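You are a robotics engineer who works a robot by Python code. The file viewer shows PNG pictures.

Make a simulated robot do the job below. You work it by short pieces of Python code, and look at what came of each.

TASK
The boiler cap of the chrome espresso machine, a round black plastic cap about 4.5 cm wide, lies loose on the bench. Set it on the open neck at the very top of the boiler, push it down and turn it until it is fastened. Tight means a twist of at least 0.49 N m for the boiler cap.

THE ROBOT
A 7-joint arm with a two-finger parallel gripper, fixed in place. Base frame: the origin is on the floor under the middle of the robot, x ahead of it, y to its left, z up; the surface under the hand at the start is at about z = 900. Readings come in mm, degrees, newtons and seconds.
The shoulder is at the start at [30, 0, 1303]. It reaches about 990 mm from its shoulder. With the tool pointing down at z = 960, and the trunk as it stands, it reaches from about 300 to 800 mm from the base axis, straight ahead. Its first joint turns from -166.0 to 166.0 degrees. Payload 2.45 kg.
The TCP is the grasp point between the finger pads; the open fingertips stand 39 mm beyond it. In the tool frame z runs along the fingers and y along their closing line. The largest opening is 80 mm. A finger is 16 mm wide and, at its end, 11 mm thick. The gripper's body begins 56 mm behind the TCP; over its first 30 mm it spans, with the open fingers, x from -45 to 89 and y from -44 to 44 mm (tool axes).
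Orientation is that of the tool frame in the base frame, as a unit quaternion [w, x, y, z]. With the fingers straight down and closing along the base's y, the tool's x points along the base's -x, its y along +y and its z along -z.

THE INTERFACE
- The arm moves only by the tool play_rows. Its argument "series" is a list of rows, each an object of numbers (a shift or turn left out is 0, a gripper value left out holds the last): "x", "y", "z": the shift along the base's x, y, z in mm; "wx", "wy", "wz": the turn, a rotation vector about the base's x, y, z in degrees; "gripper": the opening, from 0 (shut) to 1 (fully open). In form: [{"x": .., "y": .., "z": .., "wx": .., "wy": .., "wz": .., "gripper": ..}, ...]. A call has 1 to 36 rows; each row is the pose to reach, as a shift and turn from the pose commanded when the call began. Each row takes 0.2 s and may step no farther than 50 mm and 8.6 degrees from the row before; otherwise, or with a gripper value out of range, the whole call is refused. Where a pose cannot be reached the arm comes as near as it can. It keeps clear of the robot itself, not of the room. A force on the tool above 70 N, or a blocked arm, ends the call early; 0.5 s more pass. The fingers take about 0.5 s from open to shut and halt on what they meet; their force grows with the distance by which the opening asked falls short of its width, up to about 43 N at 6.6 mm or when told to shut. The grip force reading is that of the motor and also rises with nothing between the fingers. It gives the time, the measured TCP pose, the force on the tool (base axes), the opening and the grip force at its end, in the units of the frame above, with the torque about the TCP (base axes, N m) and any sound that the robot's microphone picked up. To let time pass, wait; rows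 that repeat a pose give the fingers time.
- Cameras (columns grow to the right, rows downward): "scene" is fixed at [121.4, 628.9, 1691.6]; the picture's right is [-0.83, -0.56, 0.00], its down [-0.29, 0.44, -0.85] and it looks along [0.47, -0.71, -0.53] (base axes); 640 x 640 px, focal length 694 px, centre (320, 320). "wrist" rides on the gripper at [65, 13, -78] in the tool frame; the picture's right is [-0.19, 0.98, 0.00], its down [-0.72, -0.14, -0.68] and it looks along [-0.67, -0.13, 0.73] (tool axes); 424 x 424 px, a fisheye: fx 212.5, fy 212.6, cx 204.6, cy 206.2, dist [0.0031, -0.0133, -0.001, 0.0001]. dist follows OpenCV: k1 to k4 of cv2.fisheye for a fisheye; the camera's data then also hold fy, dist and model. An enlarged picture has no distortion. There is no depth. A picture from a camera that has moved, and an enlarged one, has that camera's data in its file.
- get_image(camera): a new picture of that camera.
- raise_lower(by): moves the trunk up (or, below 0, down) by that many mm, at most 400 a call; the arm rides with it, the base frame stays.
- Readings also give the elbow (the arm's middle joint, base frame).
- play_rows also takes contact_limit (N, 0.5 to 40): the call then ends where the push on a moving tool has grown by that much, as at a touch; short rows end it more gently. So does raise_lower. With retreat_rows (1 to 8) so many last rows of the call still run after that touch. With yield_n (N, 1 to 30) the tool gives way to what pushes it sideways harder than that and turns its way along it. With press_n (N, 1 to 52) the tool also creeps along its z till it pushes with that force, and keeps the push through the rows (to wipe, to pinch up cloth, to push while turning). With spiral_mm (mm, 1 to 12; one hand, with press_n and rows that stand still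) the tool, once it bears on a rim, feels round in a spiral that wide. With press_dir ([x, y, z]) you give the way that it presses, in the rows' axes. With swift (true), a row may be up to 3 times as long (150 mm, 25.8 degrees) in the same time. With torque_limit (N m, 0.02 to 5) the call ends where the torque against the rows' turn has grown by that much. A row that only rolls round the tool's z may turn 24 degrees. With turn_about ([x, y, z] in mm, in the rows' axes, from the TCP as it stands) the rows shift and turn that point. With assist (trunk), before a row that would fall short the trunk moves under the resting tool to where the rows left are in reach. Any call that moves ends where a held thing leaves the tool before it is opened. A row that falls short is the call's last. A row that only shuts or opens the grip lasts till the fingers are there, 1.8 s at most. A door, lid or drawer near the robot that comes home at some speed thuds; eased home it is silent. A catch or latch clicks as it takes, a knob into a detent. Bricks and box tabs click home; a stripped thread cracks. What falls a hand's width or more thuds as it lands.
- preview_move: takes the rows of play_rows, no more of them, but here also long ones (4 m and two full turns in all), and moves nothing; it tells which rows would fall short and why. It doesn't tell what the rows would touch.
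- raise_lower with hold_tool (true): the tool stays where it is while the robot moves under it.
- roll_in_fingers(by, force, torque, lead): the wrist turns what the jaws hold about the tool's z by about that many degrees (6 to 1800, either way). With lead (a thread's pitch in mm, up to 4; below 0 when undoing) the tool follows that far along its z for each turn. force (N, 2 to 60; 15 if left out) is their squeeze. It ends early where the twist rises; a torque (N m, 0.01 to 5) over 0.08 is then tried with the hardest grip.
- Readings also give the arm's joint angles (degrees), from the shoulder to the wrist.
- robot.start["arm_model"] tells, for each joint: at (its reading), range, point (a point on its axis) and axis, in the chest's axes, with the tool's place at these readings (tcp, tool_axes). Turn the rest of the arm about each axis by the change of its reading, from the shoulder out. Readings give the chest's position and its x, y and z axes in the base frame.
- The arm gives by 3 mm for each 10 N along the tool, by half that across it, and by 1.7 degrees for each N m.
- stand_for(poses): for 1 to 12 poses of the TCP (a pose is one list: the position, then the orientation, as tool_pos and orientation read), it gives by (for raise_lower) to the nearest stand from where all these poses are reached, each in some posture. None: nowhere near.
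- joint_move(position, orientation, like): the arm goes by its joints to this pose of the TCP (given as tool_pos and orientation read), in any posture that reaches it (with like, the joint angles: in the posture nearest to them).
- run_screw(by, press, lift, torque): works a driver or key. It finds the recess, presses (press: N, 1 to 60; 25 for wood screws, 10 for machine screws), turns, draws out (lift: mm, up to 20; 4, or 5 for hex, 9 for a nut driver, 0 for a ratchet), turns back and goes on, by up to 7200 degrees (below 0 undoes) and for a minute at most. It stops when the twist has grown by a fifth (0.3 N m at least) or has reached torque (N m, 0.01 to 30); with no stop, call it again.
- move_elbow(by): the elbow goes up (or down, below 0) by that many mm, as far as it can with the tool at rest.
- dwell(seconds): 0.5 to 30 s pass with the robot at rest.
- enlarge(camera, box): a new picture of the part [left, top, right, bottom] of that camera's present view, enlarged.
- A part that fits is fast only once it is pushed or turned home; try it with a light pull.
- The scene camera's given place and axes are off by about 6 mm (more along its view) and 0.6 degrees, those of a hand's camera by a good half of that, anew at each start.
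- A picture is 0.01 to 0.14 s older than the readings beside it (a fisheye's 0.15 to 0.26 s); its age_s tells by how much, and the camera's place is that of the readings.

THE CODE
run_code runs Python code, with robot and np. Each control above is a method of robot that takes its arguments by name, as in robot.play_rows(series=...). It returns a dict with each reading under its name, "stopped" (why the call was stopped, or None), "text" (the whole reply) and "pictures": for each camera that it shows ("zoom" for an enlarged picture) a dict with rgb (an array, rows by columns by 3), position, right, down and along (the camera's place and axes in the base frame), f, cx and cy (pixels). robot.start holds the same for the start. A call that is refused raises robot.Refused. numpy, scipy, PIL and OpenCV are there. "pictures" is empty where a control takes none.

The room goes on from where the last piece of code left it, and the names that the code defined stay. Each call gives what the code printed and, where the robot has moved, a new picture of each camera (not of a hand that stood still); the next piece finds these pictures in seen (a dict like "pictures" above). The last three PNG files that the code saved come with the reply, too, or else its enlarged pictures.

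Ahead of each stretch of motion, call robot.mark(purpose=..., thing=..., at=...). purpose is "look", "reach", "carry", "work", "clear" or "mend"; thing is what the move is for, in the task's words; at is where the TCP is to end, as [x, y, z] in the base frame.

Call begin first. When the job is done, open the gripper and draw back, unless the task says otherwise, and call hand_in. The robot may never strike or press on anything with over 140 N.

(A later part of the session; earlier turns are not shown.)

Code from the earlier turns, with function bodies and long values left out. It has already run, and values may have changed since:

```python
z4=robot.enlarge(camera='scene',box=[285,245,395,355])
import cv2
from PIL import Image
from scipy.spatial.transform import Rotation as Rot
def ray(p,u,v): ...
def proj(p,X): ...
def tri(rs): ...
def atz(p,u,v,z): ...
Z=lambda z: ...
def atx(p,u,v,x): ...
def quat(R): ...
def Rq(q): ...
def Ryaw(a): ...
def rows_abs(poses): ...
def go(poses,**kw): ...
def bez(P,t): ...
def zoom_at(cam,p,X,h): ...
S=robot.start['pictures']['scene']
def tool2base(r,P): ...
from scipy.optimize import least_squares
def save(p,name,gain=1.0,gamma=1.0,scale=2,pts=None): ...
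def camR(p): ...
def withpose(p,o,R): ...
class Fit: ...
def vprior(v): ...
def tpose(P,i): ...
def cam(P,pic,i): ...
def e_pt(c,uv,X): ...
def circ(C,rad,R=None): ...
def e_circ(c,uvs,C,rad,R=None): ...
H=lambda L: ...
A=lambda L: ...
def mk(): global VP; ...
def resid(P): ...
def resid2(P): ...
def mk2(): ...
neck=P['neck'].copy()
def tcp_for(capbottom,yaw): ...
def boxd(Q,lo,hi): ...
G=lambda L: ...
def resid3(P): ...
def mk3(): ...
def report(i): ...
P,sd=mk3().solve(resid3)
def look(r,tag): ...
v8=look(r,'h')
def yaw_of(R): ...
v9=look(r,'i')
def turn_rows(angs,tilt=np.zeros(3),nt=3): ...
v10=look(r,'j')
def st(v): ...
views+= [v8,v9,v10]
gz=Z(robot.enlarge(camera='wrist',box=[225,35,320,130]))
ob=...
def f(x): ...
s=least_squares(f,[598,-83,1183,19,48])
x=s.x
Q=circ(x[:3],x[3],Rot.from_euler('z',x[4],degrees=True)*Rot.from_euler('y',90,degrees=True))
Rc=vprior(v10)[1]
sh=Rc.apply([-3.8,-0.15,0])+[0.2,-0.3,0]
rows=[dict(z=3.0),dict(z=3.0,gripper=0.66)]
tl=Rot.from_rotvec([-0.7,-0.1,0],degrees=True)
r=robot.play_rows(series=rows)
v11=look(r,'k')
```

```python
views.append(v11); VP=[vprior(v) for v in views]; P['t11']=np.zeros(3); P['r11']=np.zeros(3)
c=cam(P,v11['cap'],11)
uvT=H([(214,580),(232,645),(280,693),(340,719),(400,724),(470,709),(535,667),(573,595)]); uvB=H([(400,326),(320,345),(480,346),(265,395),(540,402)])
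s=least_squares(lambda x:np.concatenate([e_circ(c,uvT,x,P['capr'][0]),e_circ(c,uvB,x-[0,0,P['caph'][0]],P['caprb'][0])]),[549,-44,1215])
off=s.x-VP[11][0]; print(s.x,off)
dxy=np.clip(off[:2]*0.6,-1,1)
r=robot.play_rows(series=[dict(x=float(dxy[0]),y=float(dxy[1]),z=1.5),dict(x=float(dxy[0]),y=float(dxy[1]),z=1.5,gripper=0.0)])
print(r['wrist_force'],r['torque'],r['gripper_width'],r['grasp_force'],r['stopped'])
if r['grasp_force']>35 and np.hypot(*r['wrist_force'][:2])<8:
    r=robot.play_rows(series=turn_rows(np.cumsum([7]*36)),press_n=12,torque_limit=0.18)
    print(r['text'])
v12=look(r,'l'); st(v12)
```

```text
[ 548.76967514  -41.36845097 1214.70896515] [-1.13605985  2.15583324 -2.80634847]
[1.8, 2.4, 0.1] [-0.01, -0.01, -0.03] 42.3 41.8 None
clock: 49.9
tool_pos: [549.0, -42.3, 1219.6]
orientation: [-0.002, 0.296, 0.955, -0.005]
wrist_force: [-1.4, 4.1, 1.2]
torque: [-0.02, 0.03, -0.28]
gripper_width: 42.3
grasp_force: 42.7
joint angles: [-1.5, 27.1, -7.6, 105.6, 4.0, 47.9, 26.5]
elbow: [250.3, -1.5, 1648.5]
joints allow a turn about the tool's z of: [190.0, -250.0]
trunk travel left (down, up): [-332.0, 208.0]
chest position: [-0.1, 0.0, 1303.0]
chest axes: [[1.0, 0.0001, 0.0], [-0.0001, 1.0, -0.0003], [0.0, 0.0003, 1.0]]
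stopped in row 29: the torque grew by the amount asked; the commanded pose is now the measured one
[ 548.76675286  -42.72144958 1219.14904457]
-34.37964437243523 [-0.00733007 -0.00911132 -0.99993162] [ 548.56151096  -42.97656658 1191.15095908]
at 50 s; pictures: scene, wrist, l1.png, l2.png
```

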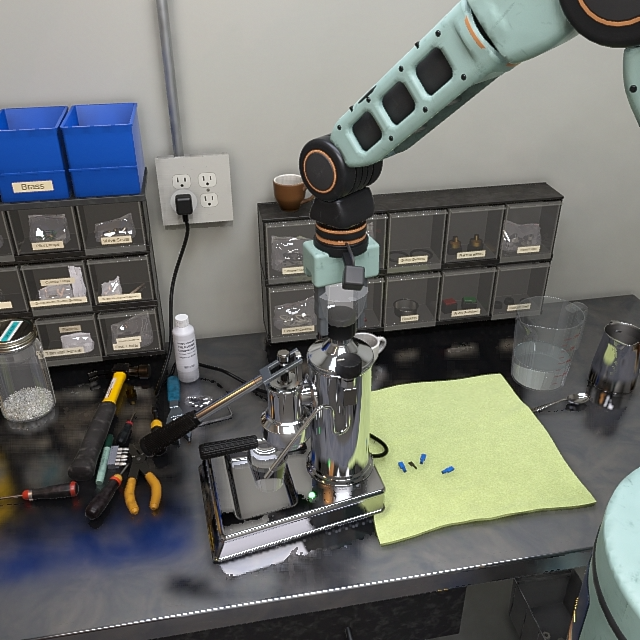

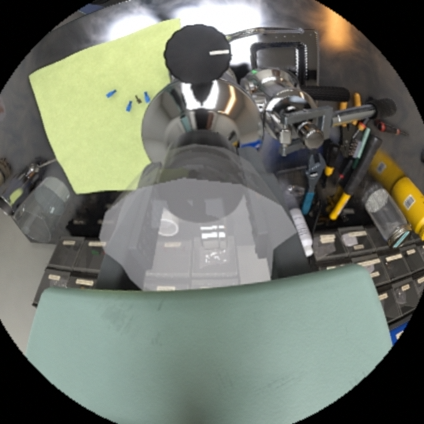

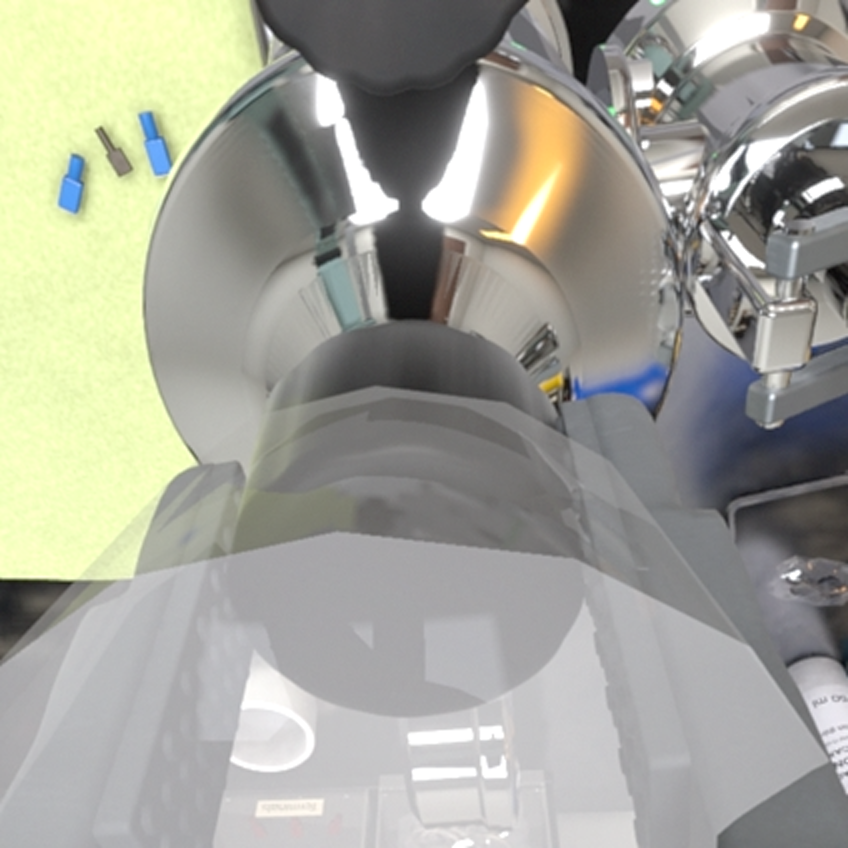

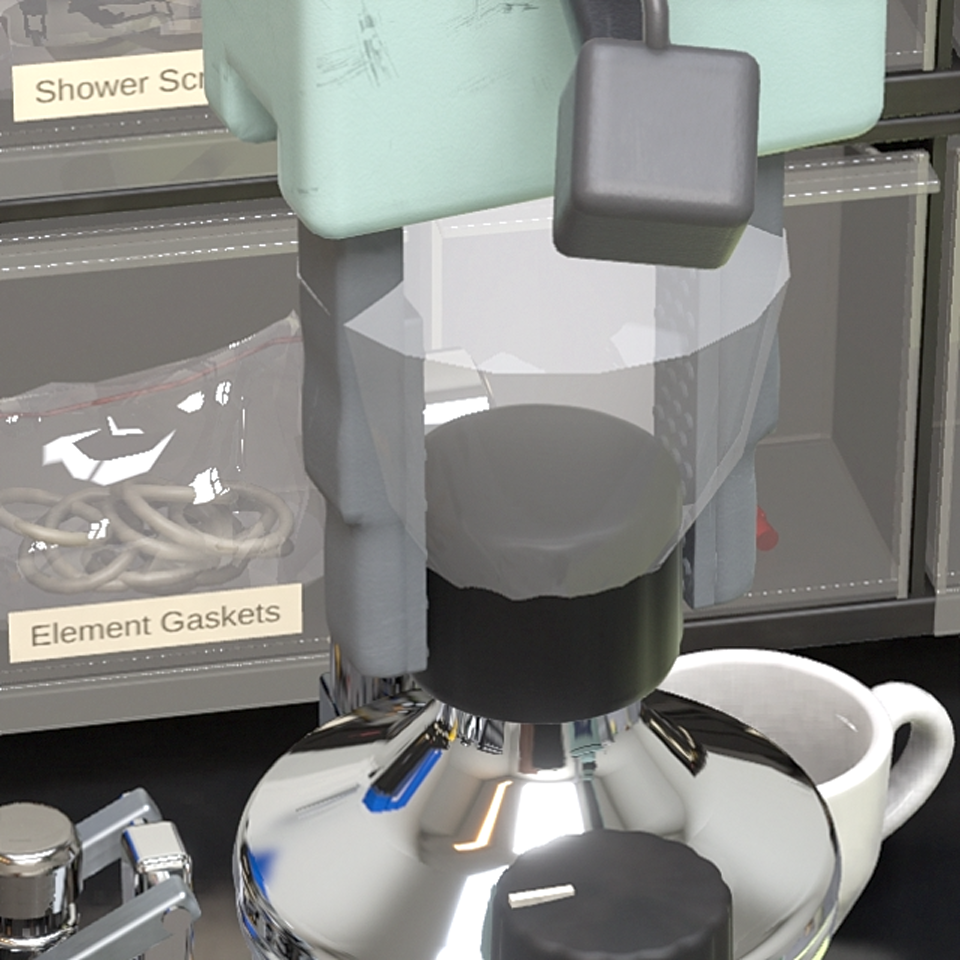

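```python
r=robot.play_rows(series=turn_rows(list(np.cumsum([1.5]*8))+[12,12]),press_n=10,torque_limit=0.85)
print(r['text'])
v13=look(r,'m'); st(v13)
```

```text
clock: 54.1
tool_pos: [548.9, -42.2, 1219.4]
orientation: [-0.002, 0.377, 0.926, -0.007]
wrist_force: [-3.2, 3.3, 11.1]
mean force: [-2.57, 3.16, 9.72]
torque: [-0.02, 0.08, 0.65]
gripper_width: 42.3
grasp_force: 42.5
joint angles: [-3.4, 27.4, -10.0, 105.5, 5.3, 48.1, 35.2]
elbow: [252.2, 6.5, 1642.9]
joints allow a turn about the tool's z of: [180.0, -260.0]
trunk travel left (down, up): [-332.0, 208.0]
chest position: [-1.0, 0.6, 1302.9]
chest axes: [[1.0, 0.0001, 0.0005], [-0.0001, 1.0, -0.0004], [-0.0005, 0.0004, 1.0]]
[ 548.94812531  -42.64576181 1219.41181505]
-44.31165032752677 [-0.00812494 -0.0113354  -0.99990274] [ 548.7206271   -42.96315289 1191.41453826]
at 54 s; pictures: scene, wrist, m1.png, m2.png
```

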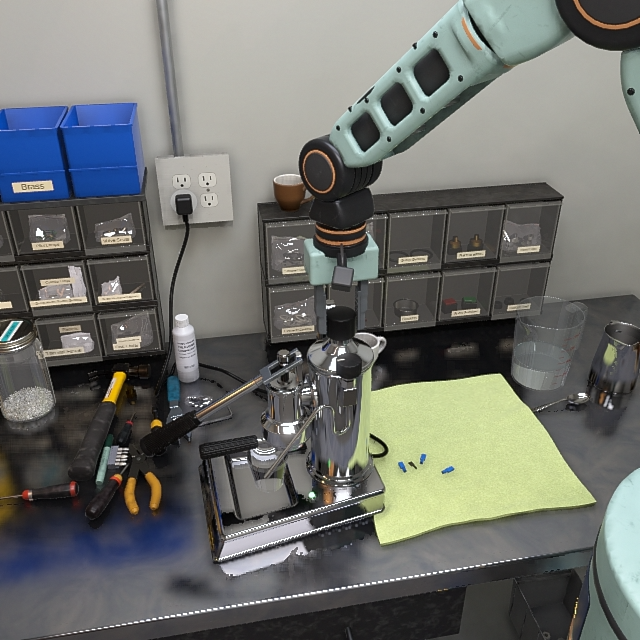

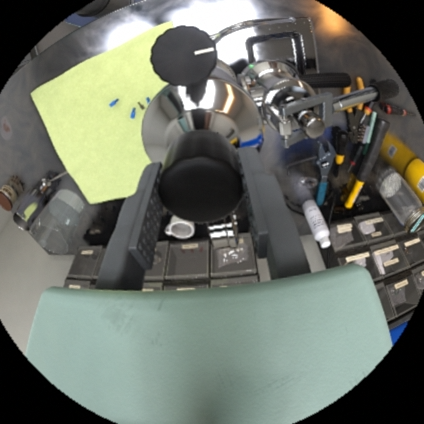

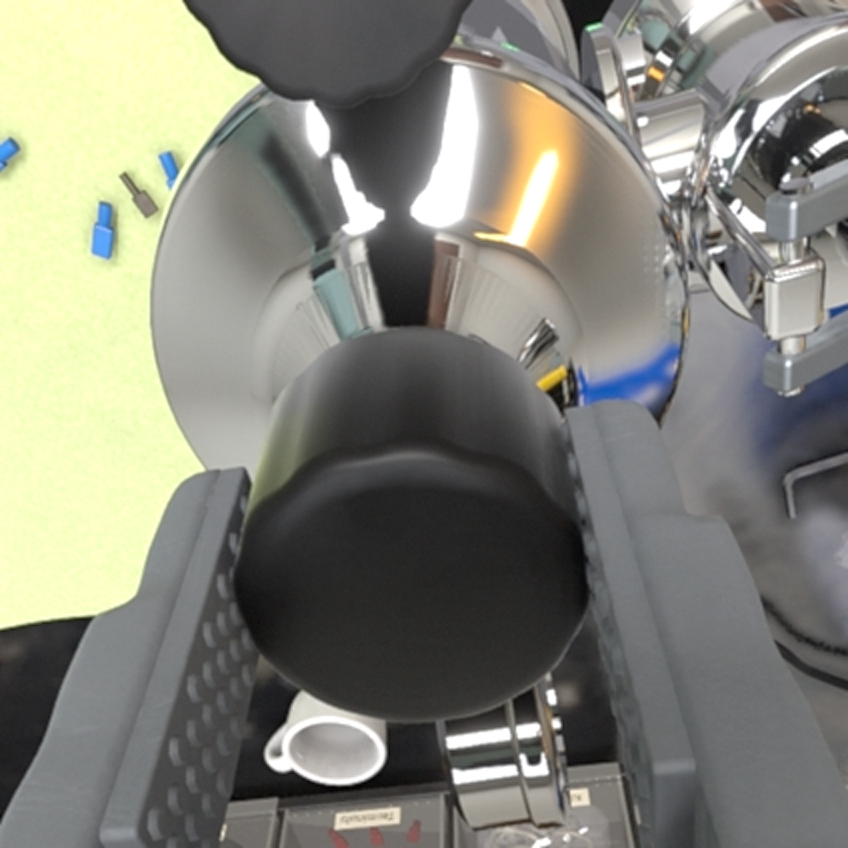

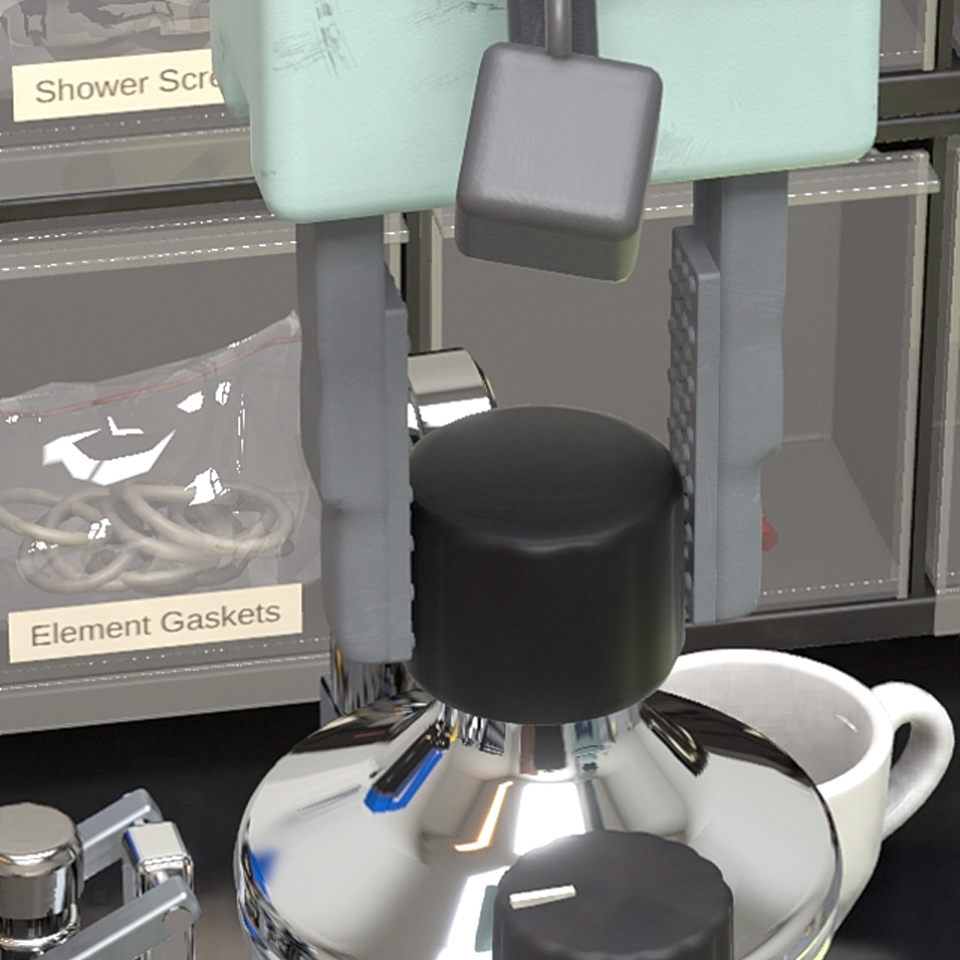

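```python
r=robot.play_rows(series=[dict(z=4,wz=0.5),dict(z=7.5,wz=1.0)])
print(r['text'])
v14=look(r,'n'); st(v14)
```

```text
clock: 54.8
tool_pos: [549.3, -41.9, 1219.7]
orientation: [-0.002, 0.377, 0.926, -0.007]
wrist_force: [-1.8, 3.8, -5.5]
torque: [-0.03, -0.01, 0.31]
gripper_width: 42.3
grasp_force: 43.4
joint angles: [-3.5, 27.2, -10.0, 105.5, 5.2, 48.2, 35.3]
elbow: [253.4, 4.5, 1644.1]
joints allow a turn about the tool's z of: [180.0, -260.0]
trunk travel left (down, up): [-332.0, 208.0]
chest position: [1.2, 0.5, 1304.0]
chest axes: [[1.0, 0.0001, -0.0004], [-0.0001, 1.0, -0.0004], [0.0004, 0.0004, 1.0]]
[ 548.73419022  -42.63805377 1219.08551414]
-44.28301928127289 [-0.00883343 -0.01266384 -0.99988079] [ 548.48685429  -42.99264116 1191.08885197]
at 55 s; pictures: scene, wrist, n1.png, n2.png
```

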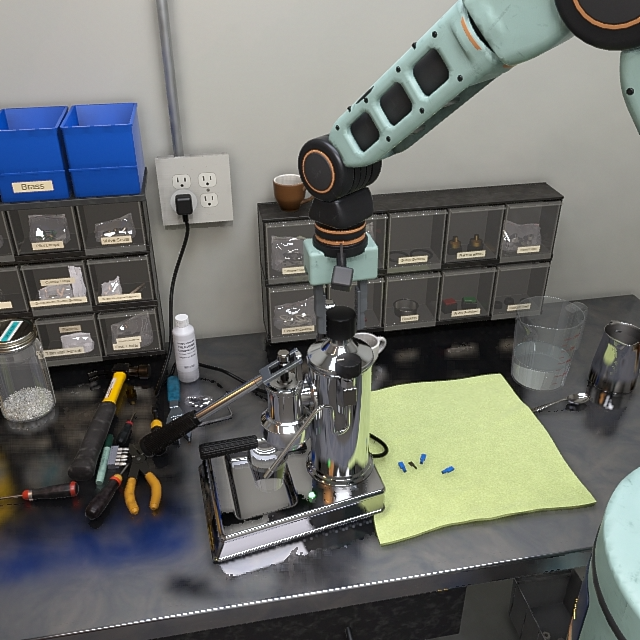

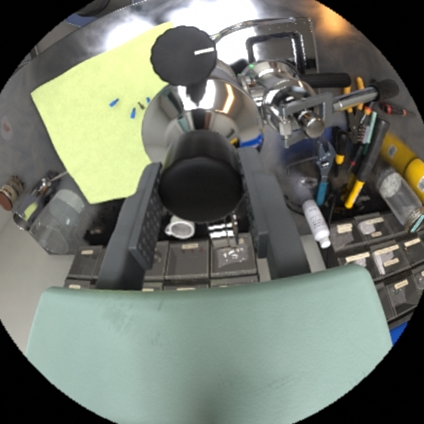

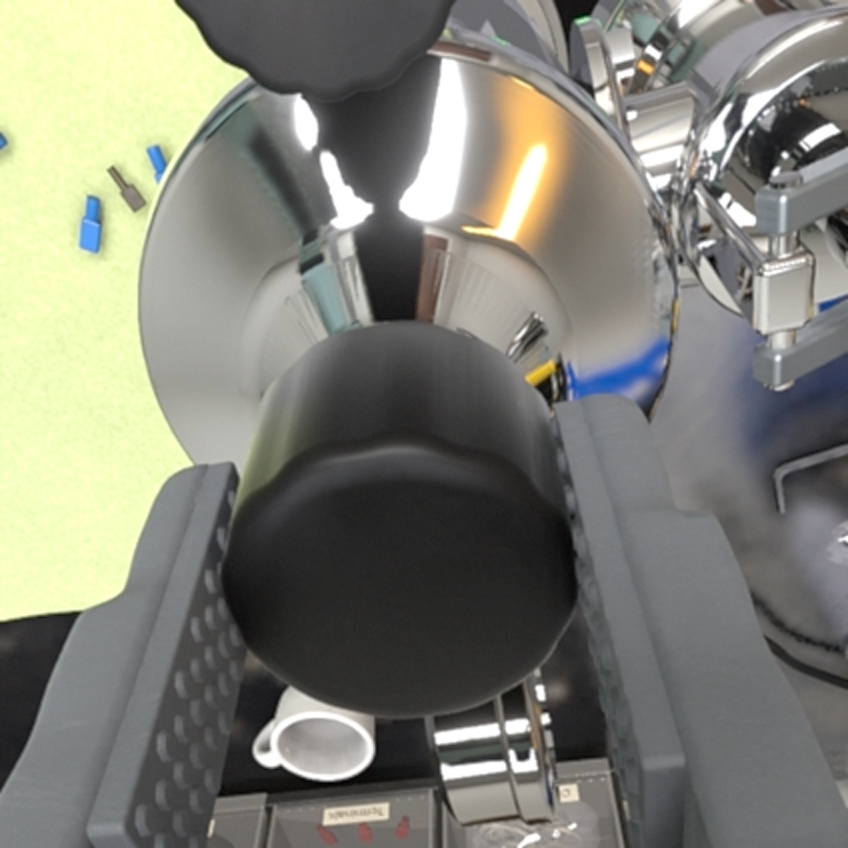

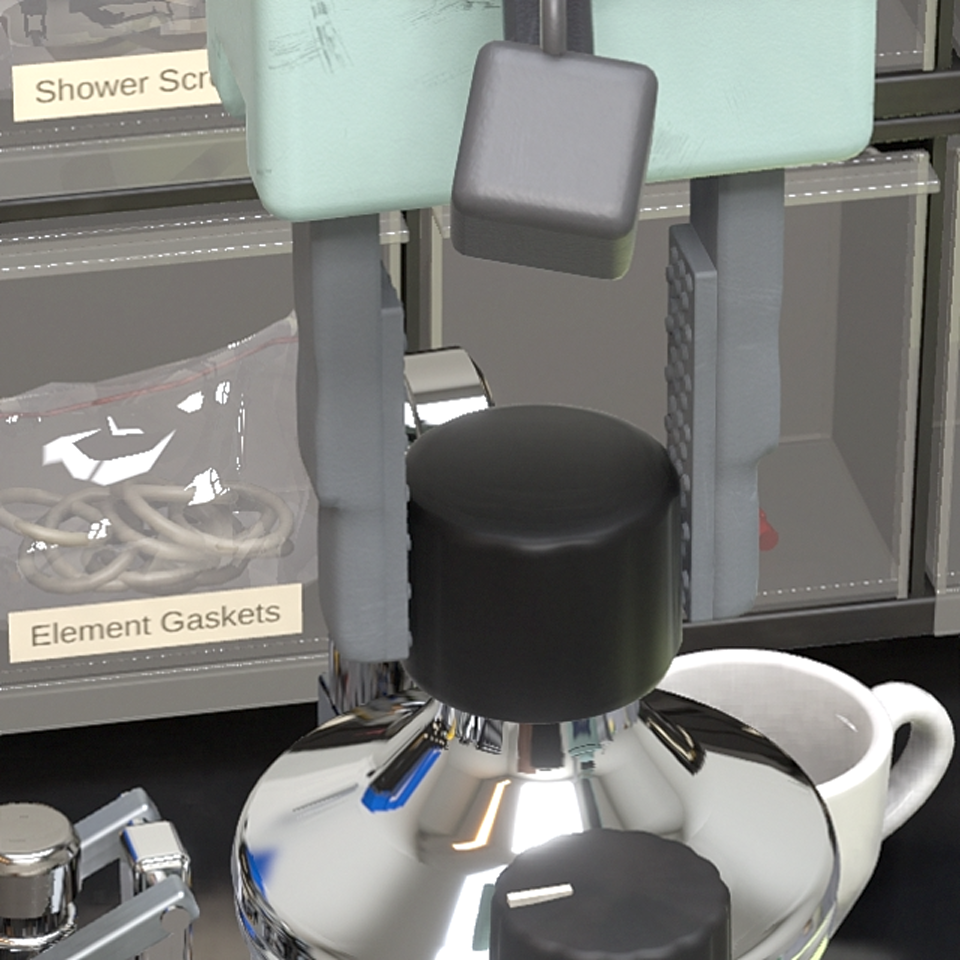

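```python
robot.mark(purpose='clear',thing='boiler cap',at=[524,-44,1382])
r=robot.play_rows(series=[dict(gripper=0.75),dict(z=15,gripper=0.8),dict(z=45,gripper=0.9),dict(x=-5,z=85,gripper=1.0),dict(x=-14,z=122),dict(x=-22,z=148),dict(x=-25,z=160)])
print(r['text'])
q1=zoom_at('scene',S,neck+[0,0,10],53)
q2=robot.enlarge(camera='scene',box=[130,260,450,580])
```

```text
clock: 58.6
tool_pos: [526.1, -41.7, 1380.2]
orientation: [-0.001, 0.378, 0.926, -0.003]
wrist_force: [-0.3, 0.2, 1.2]
torque: [0.02, 0.0, 0.01]
gripper_width: 79.6
grasp_force: 0.0
joint angles: [-4.5, 14.0, -11.2, 98.2, 2.5, 68.2, 37.1]
elbow: [167.4, 4.4, 1691.3]
joints allow a turn about the tool's z of: [140.0, -220.0]
trunk travel left (down, up): [-332.0, 208.0]
chest position: [1.1, 0.1, 1304.1]
chest axes: [[1.0, 0.0001, -0.0004], [-0.0001, 1.0, 0.0], [0.0004, 0.0, 1.0]]
at 59 s; pictures: scene, wrist, 106_zoom.png, 107_zoom.png
```

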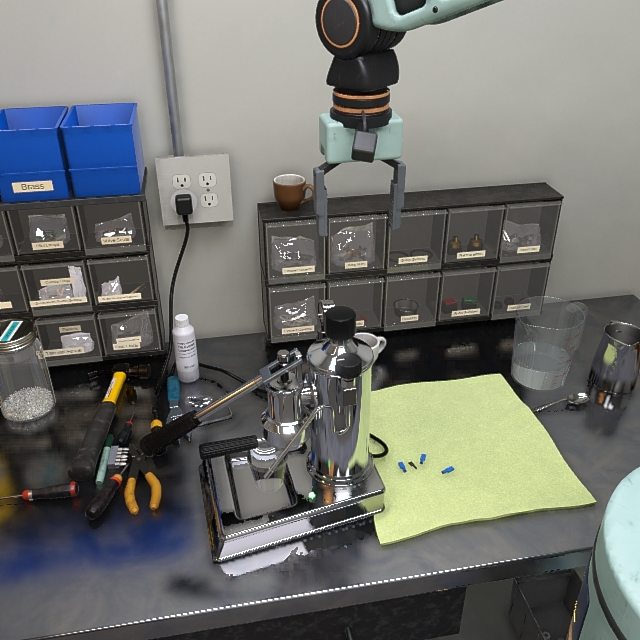

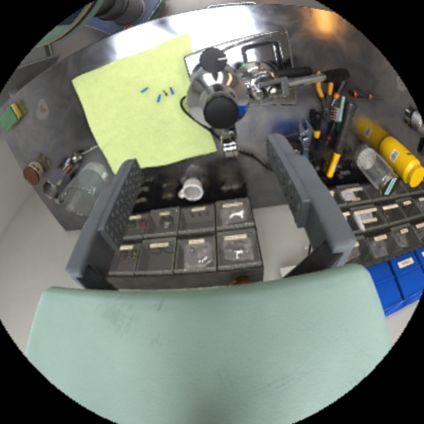

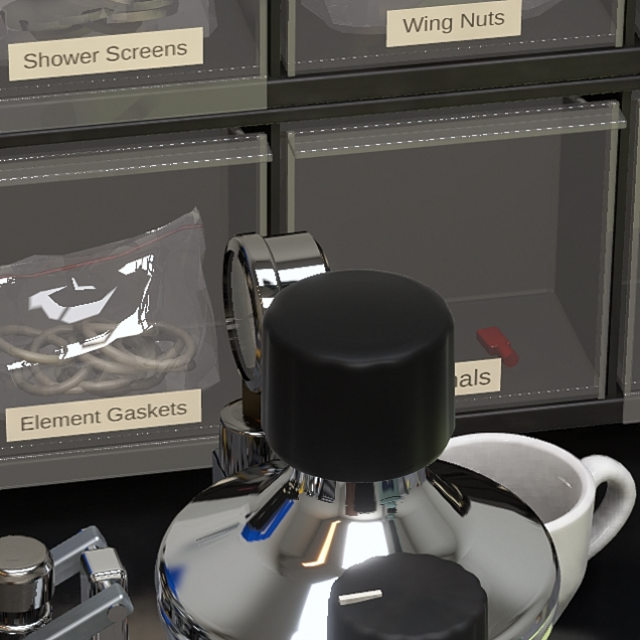

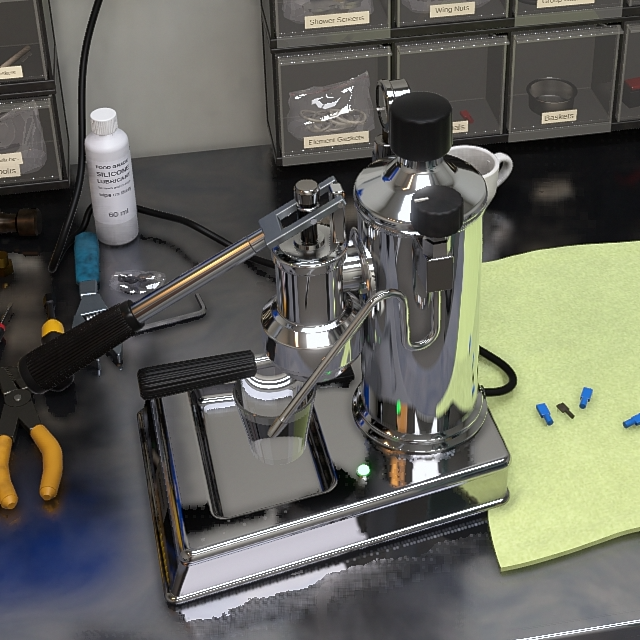

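Request:
hand_in()

```text
Handed in.
```

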